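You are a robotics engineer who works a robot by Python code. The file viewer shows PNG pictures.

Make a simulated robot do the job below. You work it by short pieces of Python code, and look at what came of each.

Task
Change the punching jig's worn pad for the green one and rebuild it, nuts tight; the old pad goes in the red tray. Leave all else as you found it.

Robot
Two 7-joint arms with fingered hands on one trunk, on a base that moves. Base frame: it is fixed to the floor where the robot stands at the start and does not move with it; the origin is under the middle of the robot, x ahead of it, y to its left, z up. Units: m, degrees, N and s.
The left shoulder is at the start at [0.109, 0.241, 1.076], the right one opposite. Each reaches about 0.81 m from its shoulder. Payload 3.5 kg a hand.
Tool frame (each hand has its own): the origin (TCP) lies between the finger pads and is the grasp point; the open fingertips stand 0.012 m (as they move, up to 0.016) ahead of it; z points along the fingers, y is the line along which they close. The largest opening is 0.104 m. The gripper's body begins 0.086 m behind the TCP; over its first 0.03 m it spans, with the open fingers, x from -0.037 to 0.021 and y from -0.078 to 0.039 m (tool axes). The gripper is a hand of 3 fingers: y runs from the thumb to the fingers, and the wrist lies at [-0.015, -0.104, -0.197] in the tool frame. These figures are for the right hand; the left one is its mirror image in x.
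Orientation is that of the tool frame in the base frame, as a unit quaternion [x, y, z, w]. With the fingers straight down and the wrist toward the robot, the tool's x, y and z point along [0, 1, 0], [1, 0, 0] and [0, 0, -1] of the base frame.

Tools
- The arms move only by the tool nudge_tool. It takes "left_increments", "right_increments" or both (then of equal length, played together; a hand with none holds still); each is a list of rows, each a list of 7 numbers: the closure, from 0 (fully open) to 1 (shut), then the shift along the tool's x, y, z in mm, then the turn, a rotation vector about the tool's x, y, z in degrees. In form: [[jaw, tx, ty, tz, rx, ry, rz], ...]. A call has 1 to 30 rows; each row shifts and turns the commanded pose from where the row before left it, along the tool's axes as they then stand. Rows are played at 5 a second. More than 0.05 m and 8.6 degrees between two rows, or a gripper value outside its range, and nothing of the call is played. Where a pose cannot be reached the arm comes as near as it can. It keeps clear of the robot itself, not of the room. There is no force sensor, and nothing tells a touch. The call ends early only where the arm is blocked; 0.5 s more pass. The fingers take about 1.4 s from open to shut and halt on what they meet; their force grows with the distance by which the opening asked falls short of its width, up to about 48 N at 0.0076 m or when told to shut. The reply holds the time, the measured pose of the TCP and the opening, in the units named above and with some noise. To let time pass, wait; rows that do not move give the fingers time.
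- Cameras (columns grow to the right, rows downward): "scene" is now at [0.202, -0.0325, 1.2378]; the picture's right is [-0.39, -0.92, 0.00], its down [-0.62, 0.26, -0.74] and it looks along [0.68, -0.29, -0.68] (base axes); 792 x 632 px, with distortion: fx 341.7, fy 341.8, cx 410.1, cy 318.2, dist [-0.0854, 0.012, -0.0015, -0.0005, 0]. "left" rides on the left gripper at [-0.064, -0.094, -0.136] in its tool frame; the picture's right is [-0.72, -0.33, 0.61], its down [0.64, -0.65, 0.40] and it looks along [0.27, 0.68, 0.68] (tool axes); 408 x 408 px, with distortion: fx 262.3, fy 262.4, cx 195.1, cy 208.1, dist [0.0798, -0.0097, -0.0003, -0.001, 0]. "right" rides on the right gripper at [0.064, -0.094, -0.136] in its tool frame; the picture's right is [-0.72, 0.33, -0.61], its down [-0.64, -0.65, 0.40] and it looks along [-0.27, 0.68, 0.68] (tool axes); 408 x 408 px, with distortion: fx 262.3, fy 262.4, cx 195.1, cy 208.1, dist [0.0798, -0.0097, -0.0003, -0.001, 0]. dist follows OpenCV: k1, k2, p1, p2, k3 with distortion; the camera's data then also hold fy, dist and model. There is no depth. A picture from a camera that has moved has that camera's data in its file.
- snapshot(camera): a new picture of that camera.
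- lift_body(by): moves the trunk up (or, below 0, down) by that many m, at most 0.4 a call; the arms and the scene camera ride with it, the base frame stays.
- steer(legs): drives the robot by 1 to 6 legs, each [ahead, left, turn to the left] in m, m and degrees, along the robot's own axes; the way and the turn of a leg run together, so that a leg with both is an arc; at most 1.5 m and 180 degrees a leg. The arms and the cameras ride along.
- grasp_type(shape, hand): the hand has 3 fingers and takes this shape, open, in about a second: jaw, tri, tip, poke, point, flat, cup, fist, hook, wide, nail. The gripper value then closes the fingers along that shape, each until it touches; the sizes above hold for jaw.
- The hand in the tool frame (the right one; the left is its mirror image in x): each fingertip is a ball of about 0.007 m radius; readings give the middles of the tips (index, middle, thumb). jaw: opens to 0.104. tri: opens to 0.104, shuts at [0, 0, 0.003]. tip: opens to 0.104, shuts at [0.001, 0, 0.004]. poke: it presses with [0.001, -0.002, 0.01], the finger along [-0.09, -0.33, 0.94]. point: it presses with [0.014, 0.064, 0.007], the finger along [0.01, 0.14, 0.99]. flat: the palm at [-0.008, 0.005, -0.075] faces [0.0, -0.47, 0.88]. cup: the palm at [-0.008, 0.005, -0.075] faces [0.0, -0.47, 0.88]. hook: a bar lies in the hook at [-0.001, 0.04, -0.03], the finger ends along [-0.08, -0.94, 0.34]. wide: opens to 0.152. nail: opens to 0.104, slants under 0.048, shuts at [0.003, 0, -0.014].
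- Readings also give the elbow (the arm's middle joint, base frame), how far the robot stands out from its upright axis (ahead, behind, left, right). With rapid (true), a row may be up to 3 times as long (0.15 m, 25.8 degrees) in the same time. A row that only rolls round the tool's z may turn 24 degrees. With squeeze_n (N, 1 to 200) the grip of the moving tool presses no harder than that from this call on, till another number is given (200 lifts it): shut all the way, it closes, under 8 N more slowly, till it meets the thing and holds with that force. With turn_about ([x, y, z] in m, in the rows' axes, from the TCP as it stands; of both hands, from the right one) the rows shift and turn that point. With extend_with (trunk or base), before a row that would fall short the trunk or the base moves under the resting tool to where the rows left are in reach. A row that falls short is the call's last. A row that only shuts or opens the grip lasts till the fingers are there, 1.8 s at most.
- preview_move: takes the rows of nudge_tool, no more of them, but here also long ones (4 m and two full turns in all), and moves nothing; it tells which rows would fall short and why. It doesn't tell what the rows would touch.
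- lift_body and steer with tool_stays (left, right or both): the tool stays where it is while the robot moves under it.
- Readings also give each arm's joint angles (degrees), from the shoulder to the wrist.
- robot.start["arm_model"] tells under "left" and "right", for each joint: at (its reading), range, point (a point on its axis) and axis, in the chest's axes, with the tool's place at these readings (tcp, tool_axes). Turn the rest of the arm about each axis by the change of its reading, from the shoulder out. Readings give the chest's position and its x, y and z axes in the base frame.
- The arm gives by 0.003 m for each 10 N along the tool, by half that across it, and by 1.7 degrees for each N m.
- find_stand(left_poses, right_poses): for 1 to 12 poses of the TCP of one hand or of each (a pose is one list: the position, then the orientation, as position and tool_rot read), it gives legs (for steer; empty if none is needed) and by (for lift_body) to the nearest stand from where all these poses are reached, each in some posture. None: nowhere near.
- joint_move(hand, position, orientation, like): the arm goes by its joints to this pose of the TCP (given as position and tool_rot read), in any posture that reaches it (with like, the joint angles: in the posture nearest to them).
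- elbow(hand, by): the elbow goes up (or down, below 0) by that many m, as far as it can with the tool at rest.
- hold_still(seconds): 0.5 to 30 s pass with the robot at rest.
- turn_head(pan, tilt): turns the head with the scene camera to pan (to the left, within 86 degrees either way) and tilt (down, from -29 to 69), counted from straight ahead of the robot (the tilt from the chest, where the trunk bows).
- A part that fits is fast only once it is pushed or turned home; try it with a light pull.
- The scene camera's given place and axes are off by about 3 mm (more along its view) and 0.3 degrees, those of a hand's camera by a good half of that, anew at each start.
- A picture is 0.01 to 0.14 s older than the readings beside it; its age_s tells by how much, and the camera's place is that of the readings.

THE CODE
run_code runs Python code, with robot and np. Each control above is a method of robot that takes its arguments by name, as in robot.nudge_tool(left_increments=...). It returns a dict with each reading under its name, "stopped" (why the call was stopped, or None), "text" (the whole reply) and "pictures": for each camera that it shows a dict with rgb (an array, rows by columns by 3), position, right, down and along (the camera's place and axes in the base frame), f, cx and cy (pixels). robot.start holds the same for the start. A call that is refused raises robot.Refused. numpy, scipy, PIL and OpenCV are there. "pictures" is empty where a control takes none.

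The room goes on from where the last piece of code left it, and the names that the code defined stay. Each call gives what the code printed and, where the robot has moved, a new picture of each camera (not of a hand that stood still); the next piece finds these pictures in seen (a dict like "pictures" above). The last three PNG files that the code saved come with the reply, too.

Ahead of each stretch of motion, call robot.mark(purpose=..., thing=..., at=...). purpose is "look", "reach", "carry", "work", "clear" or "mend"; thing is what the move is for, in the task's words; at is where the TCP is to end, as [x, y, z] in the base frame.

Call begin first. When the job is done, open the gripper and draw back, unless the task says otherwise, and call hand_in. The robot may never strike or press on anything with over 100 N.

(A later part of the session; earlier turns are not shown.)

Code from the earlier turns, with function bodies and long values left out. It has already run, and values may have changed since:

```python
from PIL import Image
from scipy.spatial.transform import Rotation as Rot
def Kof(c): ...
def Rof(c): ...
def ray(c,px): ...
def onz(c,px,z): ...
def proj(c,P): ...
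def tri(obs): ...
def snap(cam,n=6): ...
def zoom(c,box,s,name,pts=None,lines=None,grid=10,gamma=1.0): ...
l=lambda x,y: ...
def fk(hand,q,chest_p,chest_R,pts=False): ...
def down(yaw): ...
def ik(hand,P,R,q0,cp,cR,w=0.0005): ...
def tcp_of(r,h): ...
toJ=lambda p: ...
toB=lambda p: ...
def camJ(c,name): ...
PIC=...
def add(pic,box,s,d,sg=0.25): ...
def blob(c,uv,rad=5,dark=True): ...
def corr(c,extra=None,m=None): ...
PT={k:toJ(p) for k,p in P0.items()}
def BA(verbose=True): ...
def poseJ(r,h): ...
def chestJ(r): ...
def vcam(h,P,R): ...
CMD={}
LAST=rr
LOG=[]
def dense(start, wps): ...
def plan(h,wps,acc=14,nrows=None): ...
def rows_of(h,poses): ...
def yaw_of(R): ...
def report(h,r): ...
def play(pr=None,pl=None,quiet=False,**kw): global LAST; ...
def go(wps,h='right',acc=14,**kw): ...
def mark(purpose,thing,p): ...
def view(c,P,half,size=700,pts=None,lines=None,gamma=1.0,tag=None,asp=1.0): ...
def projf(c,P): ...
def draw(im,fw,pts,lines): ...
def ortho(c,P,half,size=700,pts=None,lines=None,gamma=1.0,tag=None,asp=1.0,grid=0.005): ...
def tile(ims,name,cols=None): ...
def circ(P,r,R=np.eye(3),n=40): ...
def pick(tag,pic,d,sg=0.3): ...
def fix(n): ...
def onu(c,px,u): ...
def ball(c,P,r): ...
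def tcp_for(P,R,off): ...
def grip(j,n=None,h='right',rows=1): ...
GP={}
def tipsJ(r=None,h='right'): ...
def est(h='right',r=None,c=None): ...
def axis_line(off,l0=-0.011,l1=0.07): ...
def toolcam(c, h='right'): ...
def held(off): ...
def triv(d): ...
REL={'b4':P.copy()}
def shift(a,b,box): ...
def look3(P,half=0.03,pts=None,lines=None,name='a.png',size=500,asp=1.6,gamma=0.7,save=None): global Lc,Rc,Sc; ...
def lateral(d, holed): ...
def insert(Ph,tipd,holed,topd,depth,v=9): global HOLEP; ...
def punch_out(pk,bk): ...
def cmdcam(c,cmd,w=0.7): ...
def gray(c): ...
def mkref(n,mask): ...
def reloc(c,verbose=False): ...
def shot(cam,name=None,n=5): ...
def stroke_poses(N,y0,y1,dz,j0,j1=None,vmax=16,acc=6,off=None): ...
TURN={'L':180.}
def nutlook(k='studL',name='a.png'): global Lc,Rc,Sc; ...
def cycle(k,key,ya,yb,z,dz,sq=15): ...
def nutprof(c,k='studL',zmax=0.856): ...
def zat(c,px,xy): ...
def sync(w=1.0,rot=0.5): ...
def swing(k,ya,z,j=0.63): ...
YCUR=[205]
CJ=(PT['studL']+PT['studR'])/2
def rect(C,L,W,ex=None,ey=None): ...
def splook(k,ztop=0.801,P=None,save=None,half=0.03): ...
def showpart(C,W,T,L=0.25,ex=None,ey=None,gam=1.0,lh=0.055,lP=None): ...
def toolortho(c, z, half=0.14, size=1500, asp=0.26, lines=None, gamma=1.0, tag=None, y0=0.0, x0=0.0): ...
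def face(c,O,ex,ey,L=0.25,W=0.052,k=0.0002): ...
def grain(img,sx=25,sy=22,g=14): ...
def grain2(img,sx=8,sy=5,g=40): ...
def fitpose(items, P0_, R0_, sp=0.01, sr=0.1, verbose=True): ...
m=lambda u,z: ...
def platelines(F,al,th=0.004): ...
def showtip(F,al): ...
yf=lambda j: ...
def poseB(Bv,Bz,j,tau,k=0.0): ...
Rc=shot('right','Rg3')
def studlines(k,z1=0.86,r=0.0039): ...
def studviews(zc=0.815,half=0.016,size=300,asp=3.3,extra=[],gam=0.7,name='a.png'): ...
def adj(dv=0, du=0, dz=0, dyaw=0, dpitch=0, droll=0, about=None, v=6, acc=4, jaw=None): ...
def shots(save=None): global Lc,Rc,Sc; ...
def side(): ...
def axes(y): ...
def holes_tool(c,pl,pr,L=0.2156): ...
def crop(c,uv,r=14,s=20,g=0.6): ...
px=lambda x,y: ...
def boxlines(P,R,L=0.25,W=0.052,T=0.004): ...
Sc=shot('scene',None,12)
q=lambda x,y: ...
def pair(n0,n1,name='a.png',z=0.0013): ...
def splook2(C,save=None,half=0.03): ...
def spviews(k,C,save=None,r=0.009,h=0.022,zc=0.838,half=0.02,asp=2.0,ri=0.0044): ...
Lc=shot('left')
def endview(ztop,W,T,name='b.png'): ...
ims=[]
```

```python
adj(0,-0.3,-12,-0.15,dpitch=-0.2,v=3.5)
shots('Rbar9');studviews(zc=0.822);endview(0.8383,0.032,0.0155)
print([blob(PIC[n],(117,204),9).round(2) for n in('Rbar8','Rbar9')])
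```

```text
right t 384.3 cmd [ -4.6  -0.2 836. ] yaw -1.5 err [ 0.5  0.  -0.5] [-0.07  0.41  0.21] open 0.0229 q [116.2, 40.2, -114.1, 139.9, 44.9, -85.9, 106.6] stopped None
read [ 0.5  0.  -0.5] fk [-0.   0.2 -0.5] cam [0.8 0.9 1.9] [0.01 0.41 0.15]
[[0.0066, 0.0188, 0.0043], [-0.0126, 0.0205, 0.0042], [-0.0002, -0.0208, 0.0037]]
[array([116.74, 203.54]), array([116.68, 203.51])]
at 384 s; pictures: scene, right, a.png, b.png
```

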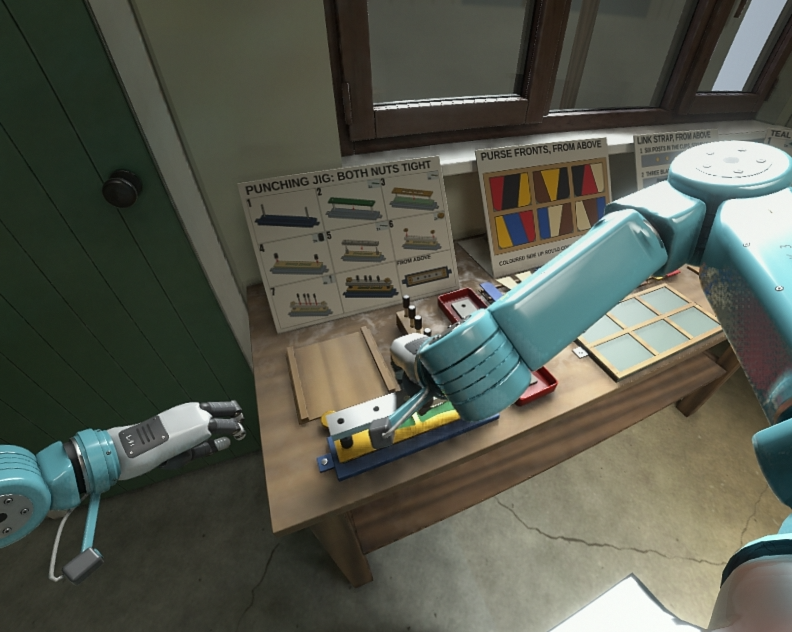

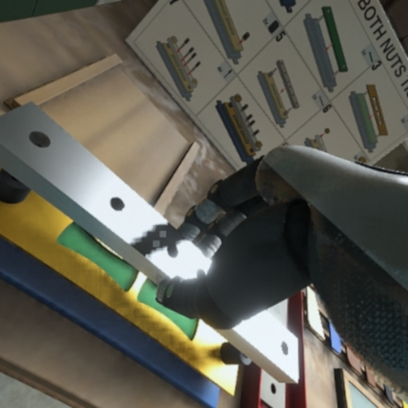

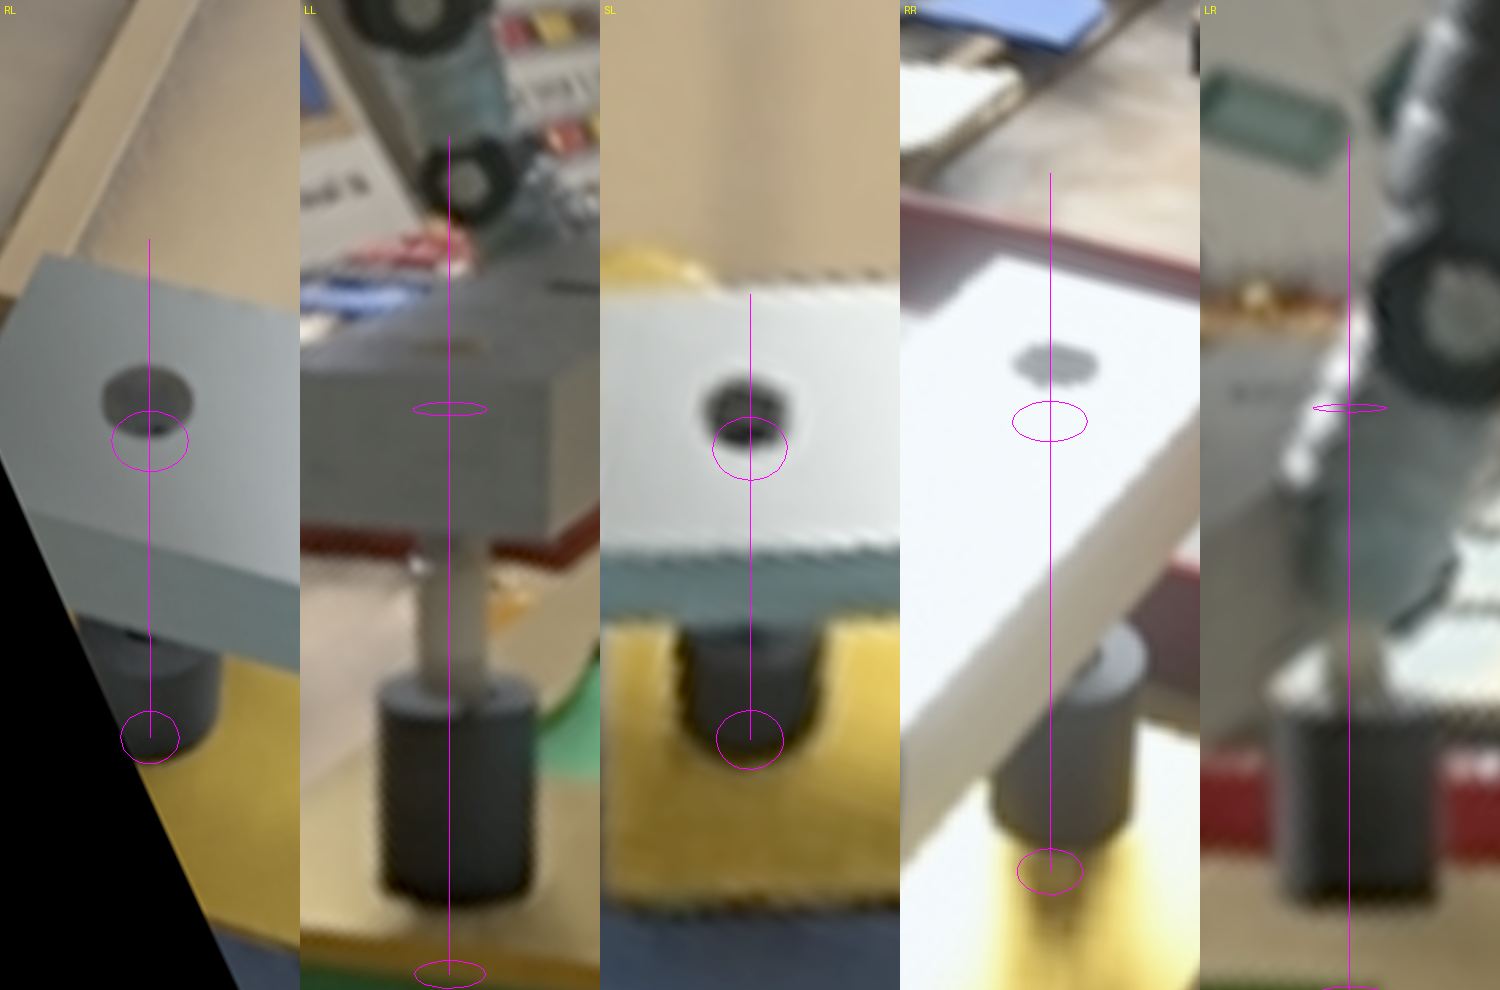

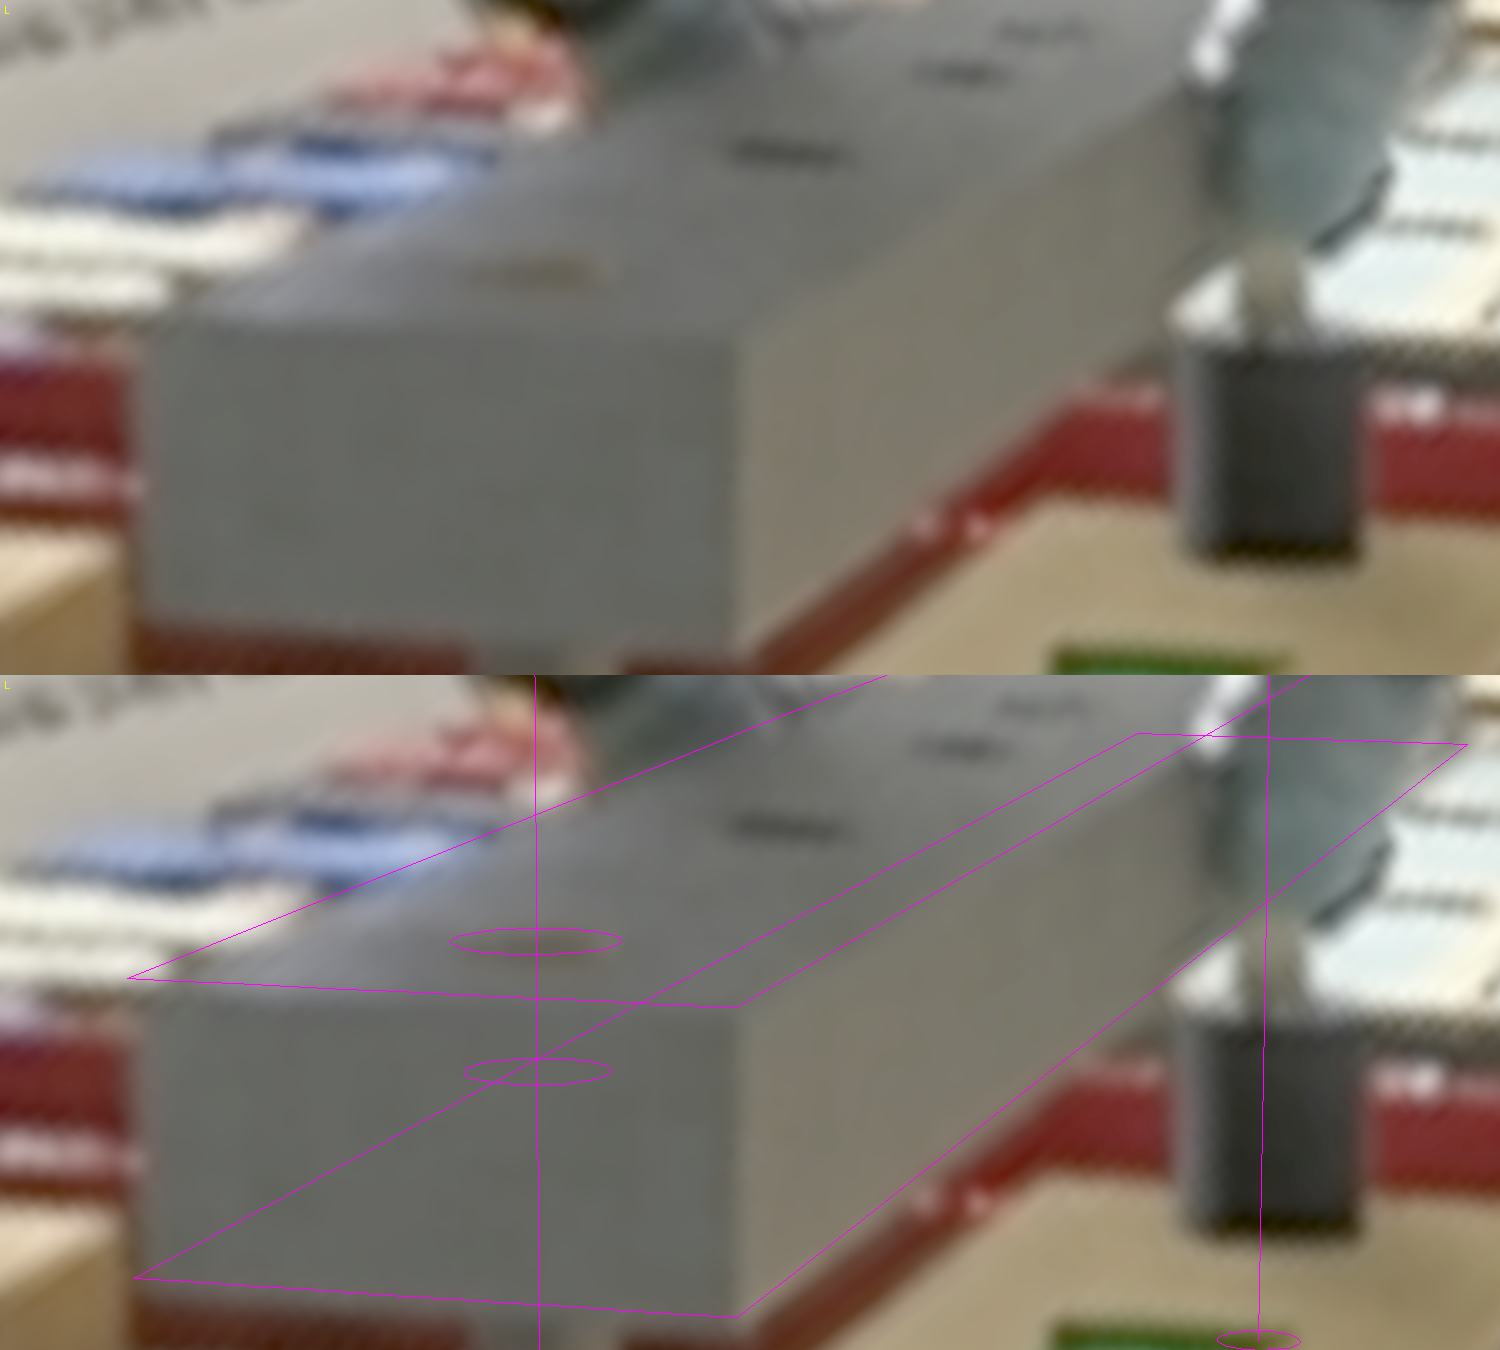

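```python
ref=blob(PIC['Rbar9'],(117,204),9)
adj(0,-0.4,-12,0,v=4)
c=shot('right','Rbar10');d=blob(c,(117,204),9)-ref;print('shift px',d)
if np.abs(d).max()<1.5: adj(0,0,-10,0,v=4)
shots('Rbar11');studviews(zc=0.812);endview(0.8163,0.032,0.0155)
print(blob(PIC['Rbar11'],(117,204),9)-ref)
```

```text
right t 385.4 cmd [ -4.6  -0.6 824. ] yaw -1.5 err [ 0.1 -0.6 -0. ] [0.02 0.34 0.22] open 0.0229 q [115.8, 39.6, -116.0, 139.7, 42.9, -85.3, 108.0] stopped None
shift px [ 0.0347 -0.1113]
right t 386.6 cmd [ -4.6  -0.6 814. ] yaw -1.5 err [0.6 0.4 0.2] [0.02 0.34 0.22] open 0.0229 q [114.2, 39.3, -116.8, 139.2, 40.8, -85.2, 108.5] stopped None
read [0.6 0.4 0.2] fk [0.3 0.9 1.3] cam [0.1 0.9 0.6] [0.12 0.42 0.08]
[[0.0066, 0.0188, 0.0043], [-0.0115, 0.0201, 0.0043], [-0.0002, -0.0208, 0.0037]]
[ 0.2255 -0.1784]
at 387 s; pictures: scene, right, a.png, b.png
```

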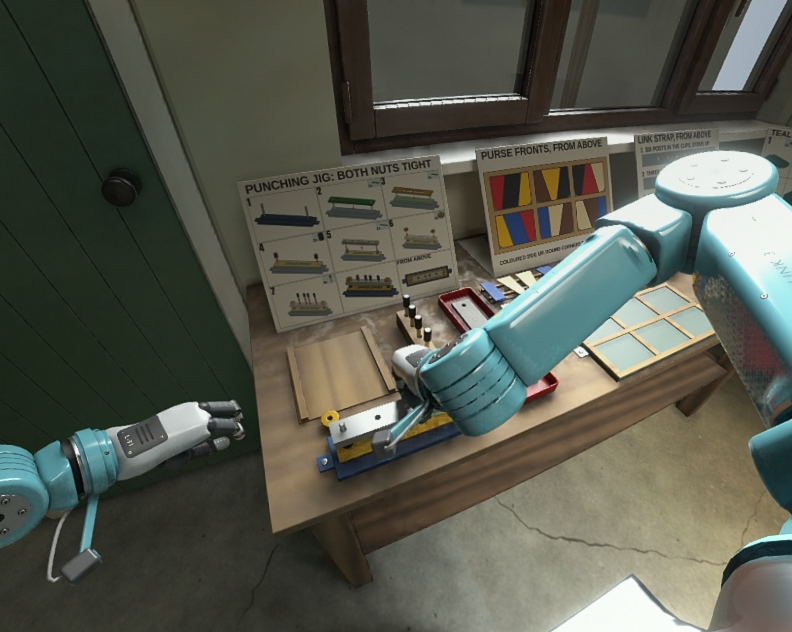

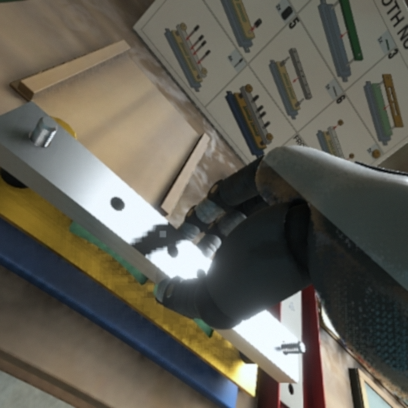

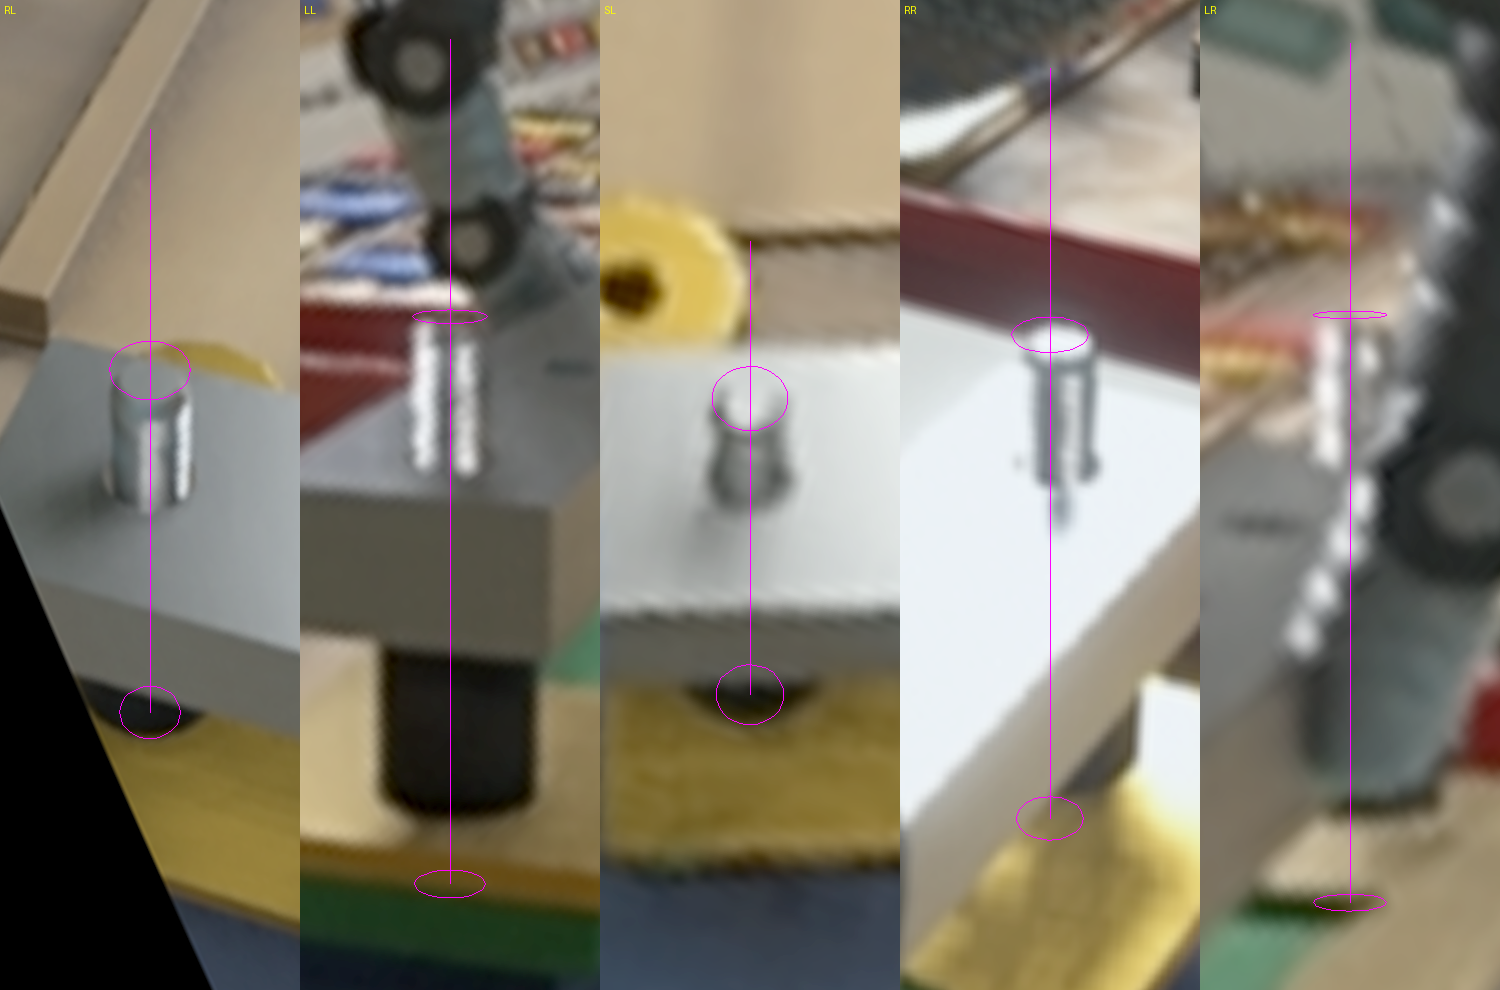

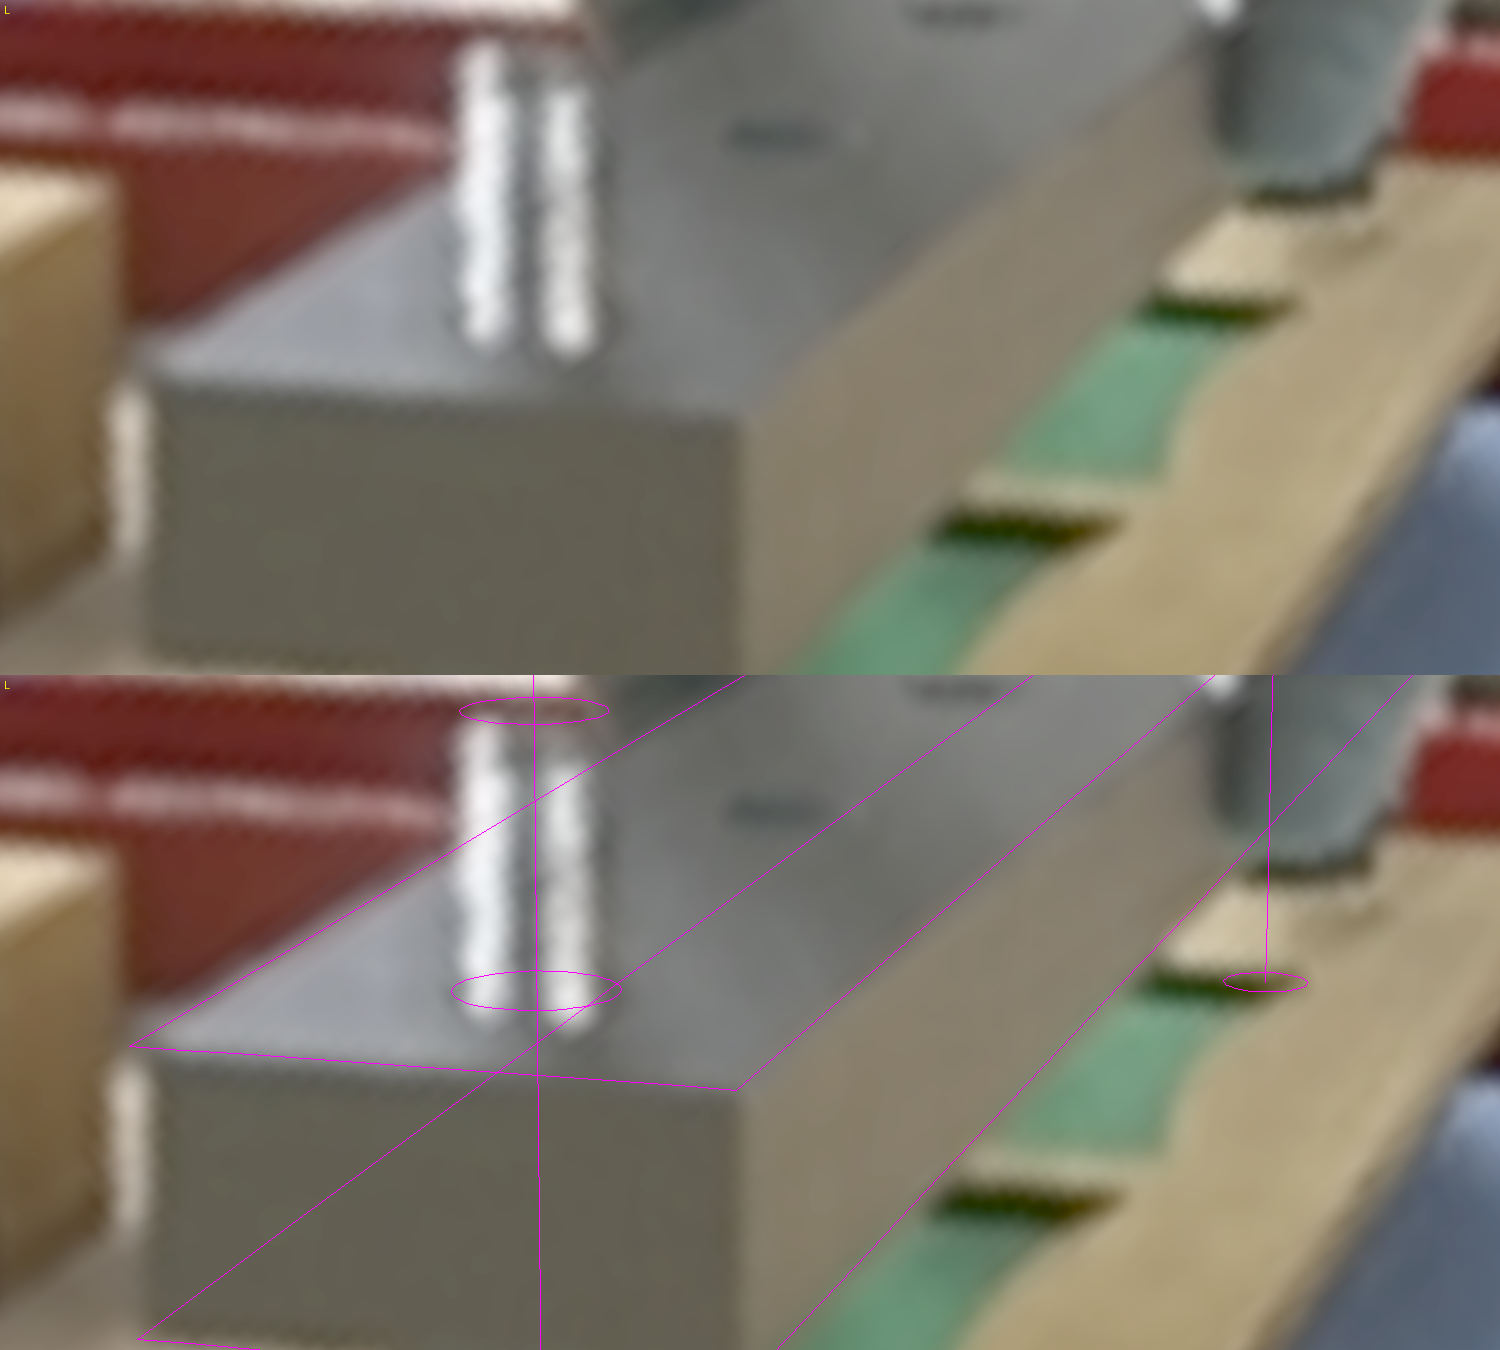

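```python
for i,(h,cm,r) in enumerate(LOG[:54]):
    if h=='right' and r['t']>75:
        yaw=np.degrees(np.arctan2(cm[1][1,1],cm[1][0,1]))
        print(i,round(r['t'],1),(cm[0]*1e3).round(1),'yaw',round(yaw),round(float(cm[2]),2),r['right_opening'],((poseJ(r,'right')[0]-cm[0])*1e3).round(1),(np.array(r['right_fingertips'])*1e3).round(0).astype(int).tolist(),np.round(r['right_joint angles']).astype(int).tolist())
print(TURN,YCUR,REL.keys(),GP.keys())
NL=np.array([0.061,0.119,0.7555]);NR=np.array([0.059,-0.110,0.7555])
ims=[]
for c,N,t in((Sc,NL,'S'),(Lc,NL,'L')):
    ims.append(view(c,N,0.03,600,lines=[circ(N,0.0148),circ(N,0.0043)],gamma=0.7,tag=t))
tile(ims,'a.png')
```

```text
31 77.5 [ -2.7 105.4 835. ] yaw -170 1.0 0.0231 [ 1.6 -0.7 -1.4] [[7, 17, 4], [-11, 18, 4], [0, -18, 3]] [106, 6, -101, 71, 125, -102, -125]
32 85.9 [ -2.7 105.4 835.7] yaw -170 1.0 0.0208 [ 1.5 -1.1 -2.4] [[7, 16, 4], [-12, 18, 4], [0, -18, 3]] [105, 7, -101, 71, 124, -102, -125]
33 94.4 [ -2.7 105.4 836.4] yaw -170 1.0 0.0202 [ 1.5 -1.2 -1.2] [[7, 16, 4], [-10, 19, 5], [0, -18, 3]] [105, 7, -100, 71, 124, -103, -125]
34 103.2 [ -2.7 105.4 837.2] yaw -170 1.0 0.0213 [ 1.2 -1.6 -1.8] [[6, 16, 4], [-11, 19, 4], [0, -18, 2]] [104, 7, -99, 70, 123, -104, -124]
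35 111.7 [ -2.7 105.4 837.9] yaw -170 1.0 0.0199 [ 1.8 -0.8 -1.3] [[7, 17, 4], [-11, 18, 6], [-1, -18, 3]] [105, 6, -99, 70, 124, -104, -125]
36 120.2 [ -2.7 105.4 838.7] yaw -170 1.0 0.0214 [ 2.  -1.  -2.5] [[7, 17, 4], [-11, 20, 3], [-1, -18, 2]] [105, 6, -100, 71, 124, -103, -125]
37 121.9 [ -0.9 104.3 842.7] yaw -160 1.0 0.0218 [ 0.6 -1.8 -2.9] [[7, 17, 4], [-11, 20, 3], [-1, -18, 2]] [105, 4, -100, 70, 121, -107, -133]
38 126.6 [ 57.  119.7 770. ] yaw 90 1.0 0.0201 [ 3.4  1.7 -0.5] [[5, 15, 4], [-11, 17, 4], [1, -19, 3]] [105, 26, -112, 90, 118, -37, -44]
39 127.7 [ 54.  118.7 758.5] yaw 90 1.0 0.0201 [ 3.1  1.2 -3.4] [[5, 15, 4], [-11, 17, 4], [0, -19, 3]] [104, 26, -113, 90, 116, -36, -44]
40 129.0 [ 54.  118.7 758.5] yaw 90 0.64 0.0371 [ 3.4  1.4 -2.9] [[6, 25, 4], [-12, 25, 4], [0, -26, 3]] [104, 26, -113, 90, 116, -36, -44]
41 133.0 [  -7.4 -108.1  852.5] yaw 10 0.58 0.0422 [ 2.4  3.1 -2.1] [[6, 28, 4], [-11, 30, 3], [0, -29, 3]] [130, 74, -125, 141, 52, -60, 68]
42 134.0 [  -6.4 -108.1  830.5] yaw 10 0.62 0.0399 [-0.6 -1.4  1. ] [[5, 28, 4], [-11, 26, 4], [0, -28, 4]] [127, 74, -126, 140, 47, -59, 69]
43 138.7 [  -5.3 -109.9  831.5] yaw -160 1.0 0.0172 [ 0.7 -4.4  1.5] [[10, 10, 2], [-12, 18, 5], [4, -17, 2]] [115, 38, -114, 93, 117, -104, -148]
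44 142.7 [  -6.2 -108.7  831. ] yaw 0 0.63 0.0383 [-0.4 -1.9  0.5] [[5, 26, 4], [-11, 28, 4], [1, -27, 2]] [111, 73, -109, 142, 44, -70, 80]
45 146.8 [  -5.5 -109.2  831.8] yaw -155 1.0 0.0217 [-1.2 -1.1  0.4] [[7, 17, 5], [-11, 16, 3], [0, -20, 3]] [111, 38, -108, 95, 112, -108, -150]
46 155.1 [  -5.5 -109.2  832. ] yaw -155 1.0 0.023 [-0.3 -0.8  0.2] [[7, 18, 4], [-12, 17, 3], [0, -19, 2]] [112, 38, -109, 95, 113, -108, -150]
47 162.9 [  -5.5 -109.2  832.7] yaw -155 1.0 0.0244 [-1.  -0.5  0.3] [[6, 18, 3], [-12, 17, 3], [1, -19, 3]] [111, 38, -108, 94, 113, -108, -150]
48 170.9 [  -5.5 -109.2  833.5] yaw -155 1.0 0.0243 [-0.6  0.2  1.1] [[6, 20, 4], [-12, 17, 3], [0, -19, 3]] [111, 38, -108, 94, 113, -108, -150]
49 178.9 [  -5.5 -109.2  834.3] yaw -155 1.0 0.0232 [ 0.5 -0.   1.1] [[6, 18, 4], [-11, 17, 4], [1, -19, 3]] [110, 39, -107, 94, 113, -109, -149]
50 187.1 [  -5.5 -109.2  837.2] yaw -155 1.0 0.0237 [-1.1 -1.1  1.1] [[6, 18, 3], [-11, 15, 3], [0, -20, 3]] [113, 39, -109, 95, 114, -108, -150]
51 191.7 [  59.7 -110.3  764.2] yaw 90 1.0 0.0241 [-0.9 -1.1 -0.2] [[6, 20, 4], [-11, 17, 2], [1, -20, 3]] [104, 57, -111, 88, 130, -54, -78]
52 192.6 [  59.7 -110.3  756.2] yaw 90 1.0 0.024 [-0.8 -0.4  0.9] [[6, 20, 4], [-11, 17, 4], [1, -20, 3]] [103, 56, -111, 88, 129, -53, -78]
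53 193.8 [  59.7 -110.3  756.2] yaw 90 0.64 0.0367 [-0.9 -0.6  1.3] [[6, 25, 4], [-11, 26, 4], [0, -26, 3]] [103, 56, -111, 88, 129, -53, -78]
{'L': 1720.0, 'R': 1495.0} [205] dict_keys(['b4', 'b3', 'b2', 'b1', 'nutL', 'nutR', 'bar', 'spL', 'spR']) dict_keys(['p4', 'p3', 'p2', 'p1', 'bar', 'spL', 'spR', 'plate', 'old', 'green', 'plate2'])
at 387 s; pictures: a.png
```

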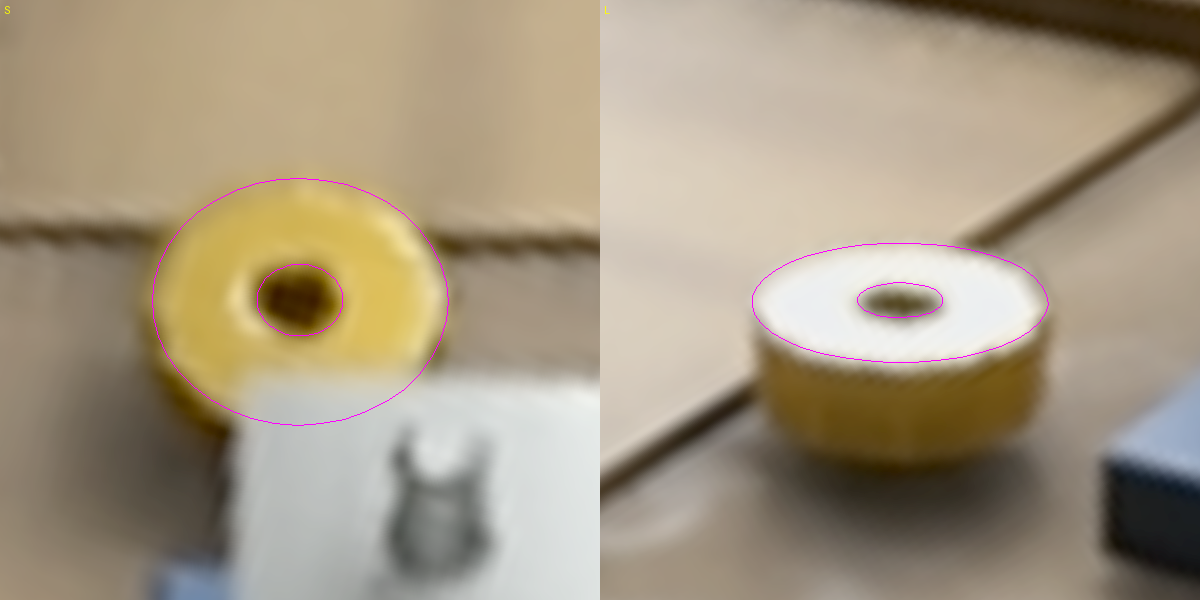

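```python
P,R,_=CMD['right']
mark('clear','bar',P+[0,0,0.035])
grip(0.58)
NL=np.array([0.061,0.1193,0.7552])
Rn=down(90)@Rot.from_rotvec([-1.5,0,0],degrees=True).as_matrix()
offN=np.array([-0.0015,0.0,-0.0015])  # nut's top centre in the tool
G=tcp_for(NL,Rn,offN)
mark('reach','left nut',G)
wps=[dict(p=P+[0.002,0.002,0.036],jaw=0.58,v=25,r=0.012),dict(p=np.array([0.055,0.10,0.852]),R=down(80),jaw=0.6,v=35,r=0.02),dict(p=G+[0,0,0.055],R=Rn,v=28,r=0.01),dict(p=G+[0,0,0.02],jaw=0.6,v=14)]
pp=plan('right',wps,10);print(len(pp));pv=robot.preview_move(right_increments=rows_of('right',pp[:30]));print(pv['text'][:400])
play(pp)
def nutlook2(N,save=None,half=0.03,asp=1.3):
    shots(save);N=np.array(N)
    tile([view(c,N,half,500,asp=asp,lines=[circ(N,0.0148),circ(N,0.0043),circ(N-[0,0,0.01],0.0148)]+[ball(c,p,0.007) for p in tipsJ()],gamma=0.65,tag=t) for c,t in((Rc,'R'),(Lc,'L'),(Sc,'S'))],'a.png')
nutlook2(NL,'RnL0')
```

```text
right t 387.9 cmd [ -4.6  -0.6 814. ] yaw -1.5 err [0.6 0.4 0.2] [0.02 0.34 0.22] open 0.0422 q [114.2, 39.3, -116.8, 139.2, 40.8, -85.2, 108.5] stopped None
tips [[0.006, 0.0295, 0.006], [-0.0103, 0.0293, 0.0039], [-0.001, -0.0308, 0.003]]
20
every row is in reach
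right fingertips at the last pose, as now bent (base frame): [[0.728, -0.085, 0.77], [0.745, -0.088, 0.77], [0.722, -0.144, 0.77]]
right t 392.4 cmd [ 59.5 119.3 773.7] yaw 90.0 err [-0.5  1.  -0.4] [-0.01  0.04 -0.33] open 0.0411 q [101.6, 28.7, -106.7, 90.5, 113.8, -39.7, -42.9] stopped None
read [-0.5  1.  -0.4] fk [ 0.6  0.3 -0.8] cam [-0.6 -0.9  0.7] [ 0.08  0.08 -0.17]
[[0.0056, 0.0286, 0.0046], [-0.0107, 0.0279, 0.0041], [-0.0008, -0.029, 0.0021]]
at 392 s; pictures: scene, right, a.png
```

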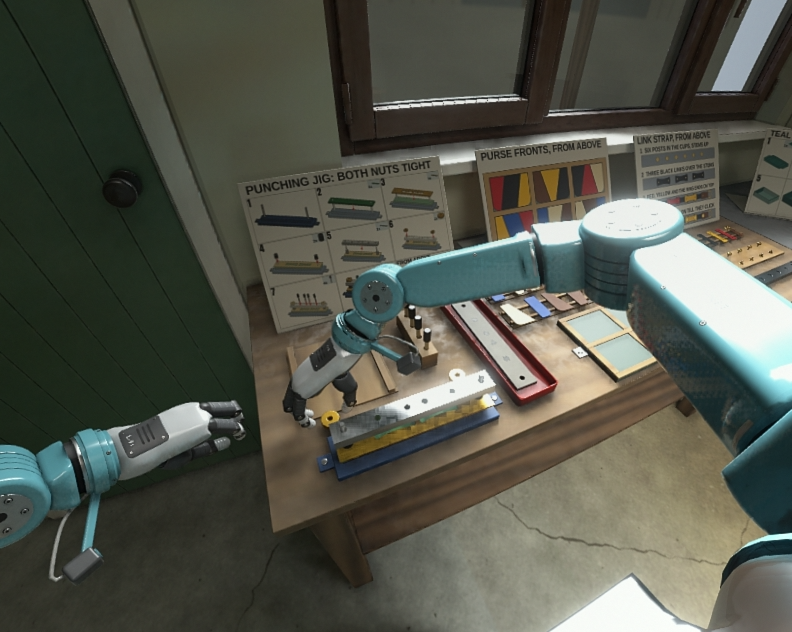

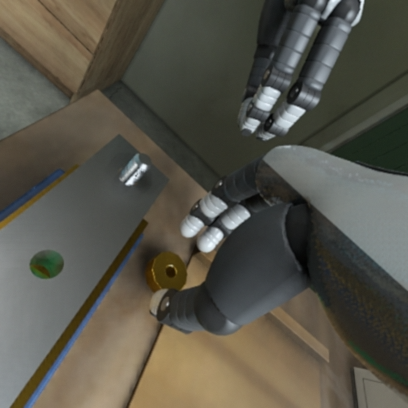

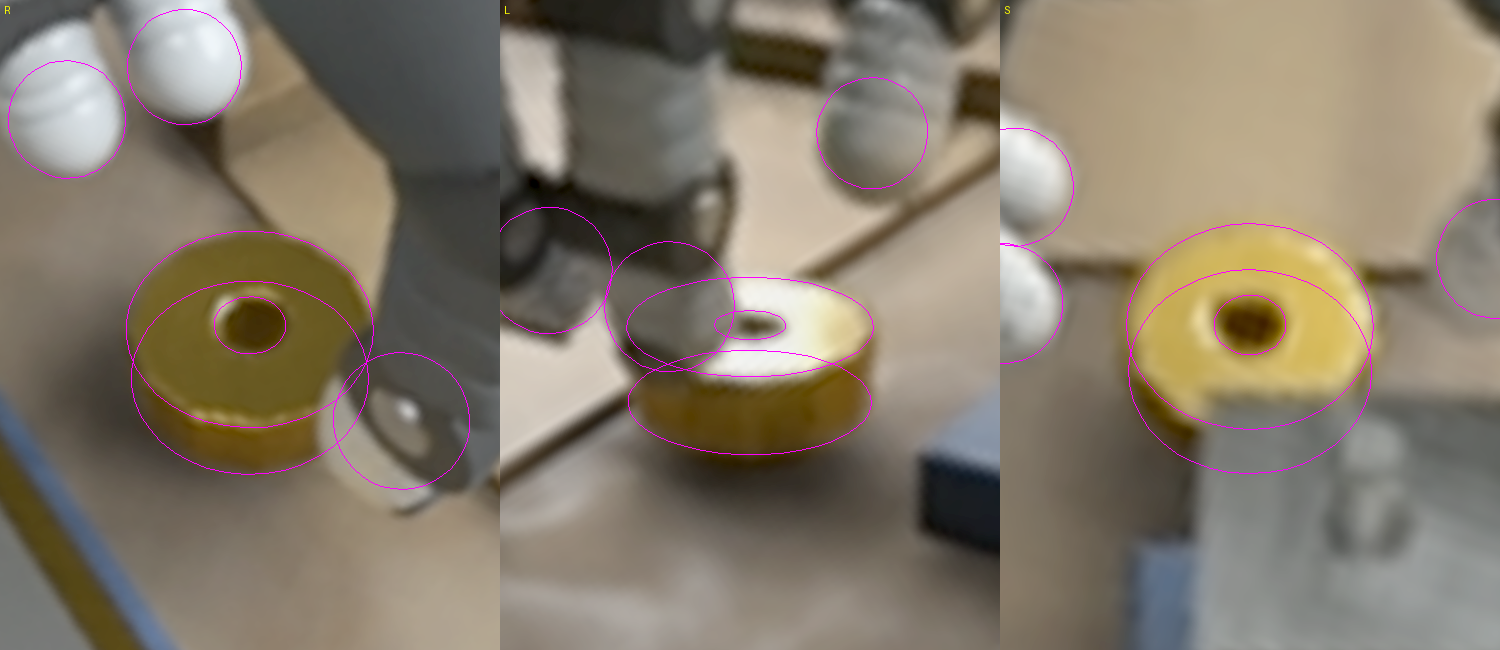

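```python
go([dict(p=G+[0.0003,0,0.0003],jaw=0.64,v=11)],acc=7)
grip(1.0,13,rows=2)
c=shot('right','RnL1')
assert 0.017<LAST['right_opening']<0.032
TILT=Rot.from_rotvec([-1.5,0,0],degrees=True).as_matrix()
R190=down(190)@TILT
T=tcp_for(np.r_[PT['studL'][:2],0.853],R190,offN)
mark('carry','left nut',T-[0,0,0.017])
go([dict(p=G+[0,0,0.05],v=25,r=0.015),dict(p=np.array([0.050,0.117,0.860]),R=down(130)@TILT,v=28,r=0.02),dict(p=T+[0,0,0.009],R=R190,v=22,r=0.005),dict(p=T,v=7)],acc=8)
def nutviews(k,ztop,save=None,zc=0.838):
    spviews(k,np.r_[PT[k][:2],ztop],save,r=0.0148,h=0.010,zc=zc,half=0.024,asp=1.7,ri=0.0043)
nutviews('studL',0.853,'RnL2')
print(Rc['position'])
```

```text
right t 393.6 cmd [ 59.8 119.3 754. ] yaw 90.0 err [0.1 1.1 1.1] [ 0.11  0.05 -0.22] open 0.0371 q [99.0, 28.1, -106.6, 88.8, 113.0, -38.8, -44.4] stopped None
right t 394.9 cmd [ 59.8 119.3 754. ] yaw 90.0 err [0.3 0.9 0.8] [-0.01  0.04 -0.33] open 0.0238 q [99.0, 28.1, -106.6, 88.8, 113.0, -38.8, -44.4] stopped None
tips [[0.0064, 0.017, 0.0043], [-0.0115, 0.0167, 0.0037], [-0.0011, -0.0201, 0.0019]]
right t 400.7 cmd [ -2.9 104.9 851.5] yaw -170.0 err [0.3 0.1 0.2] [ 0.21  0.08 -0.02] open 0.0229 q [104.0, 6.6, -95.6, 70.0, 123.3, -107.0, -123.3] stopped None
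read [0.3 0.1 0.2] fk [ 0.7 -0.3  0.3] cam [ 2.1 -0.2 -0.3] [ 0.15  0.17 -0.14]
[[0.0061, 0.016, 0.0043], [-0.0115, 0.0167, 0.0037], [0.0013, -0.0199, 0.0025]]
[0.1034 0.0591 0.9852]
at 401 s; pictures: scene, right, a.png
```

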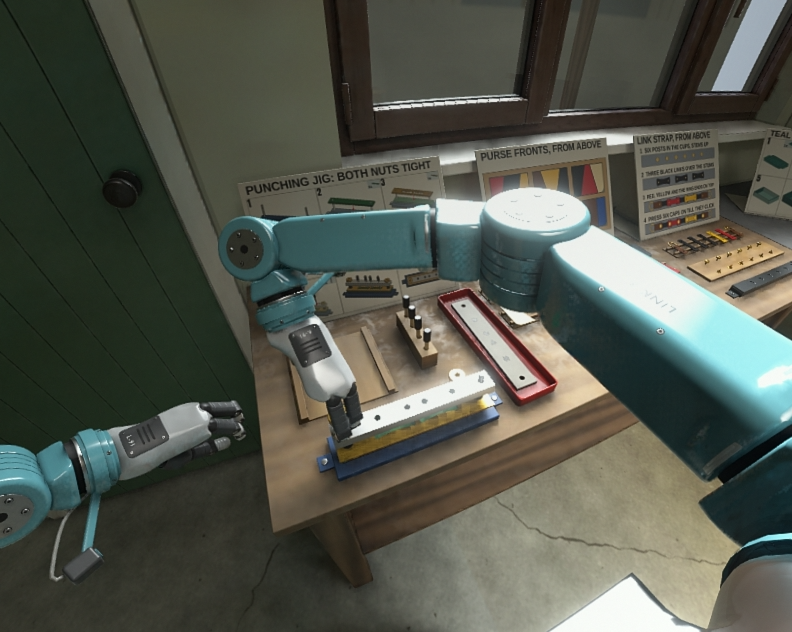

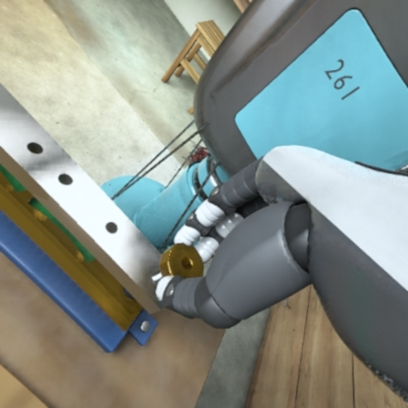

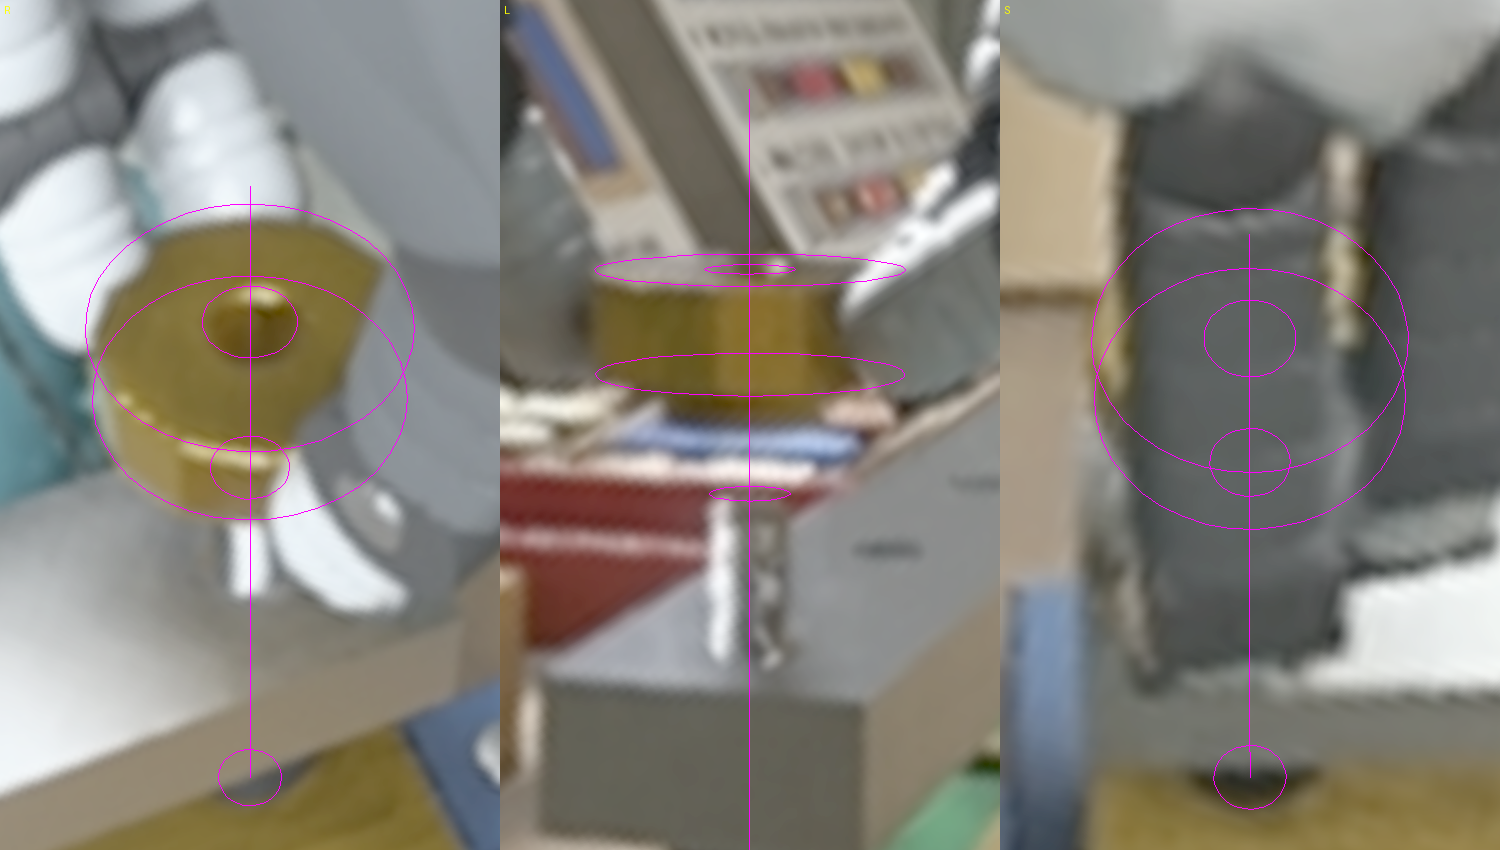

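```python
adj(-0.5,-0.5,-5,v=4)
nutviews('studL',0.848,'RnL3',zc=0.836)
tile([view(c,np.r_[PT['studL'][:2],0.832],0.018,750,asp=1.3,gamma=0.6) for c in(Rc,Lc)],'b.png')
```

```text
right t 401.5 cmd [ -3.4 104.4 846.5] yaw -170.0 err [-0.6  0.3 -0.3] [ 0.21  0.08 -0.02] open 0.0231 q [103.4, 6.5, -95.8, 69.8, 122.7, -106.7, -123.5] stopped None
read [-0.6  0.3 -0.3] fk [ 1.3  0.1 -0.3] cam [ 1.8 -0.1  0.1] [ 0.03  0.14 -0.21]
[[0.0061, 0.016, 0.0043], [-0.011, 0.0164, 0.0036], [0.0003, -0.0205, 0.0018]]
at 402 s; pictures: scene, right, a.png, b.png
```

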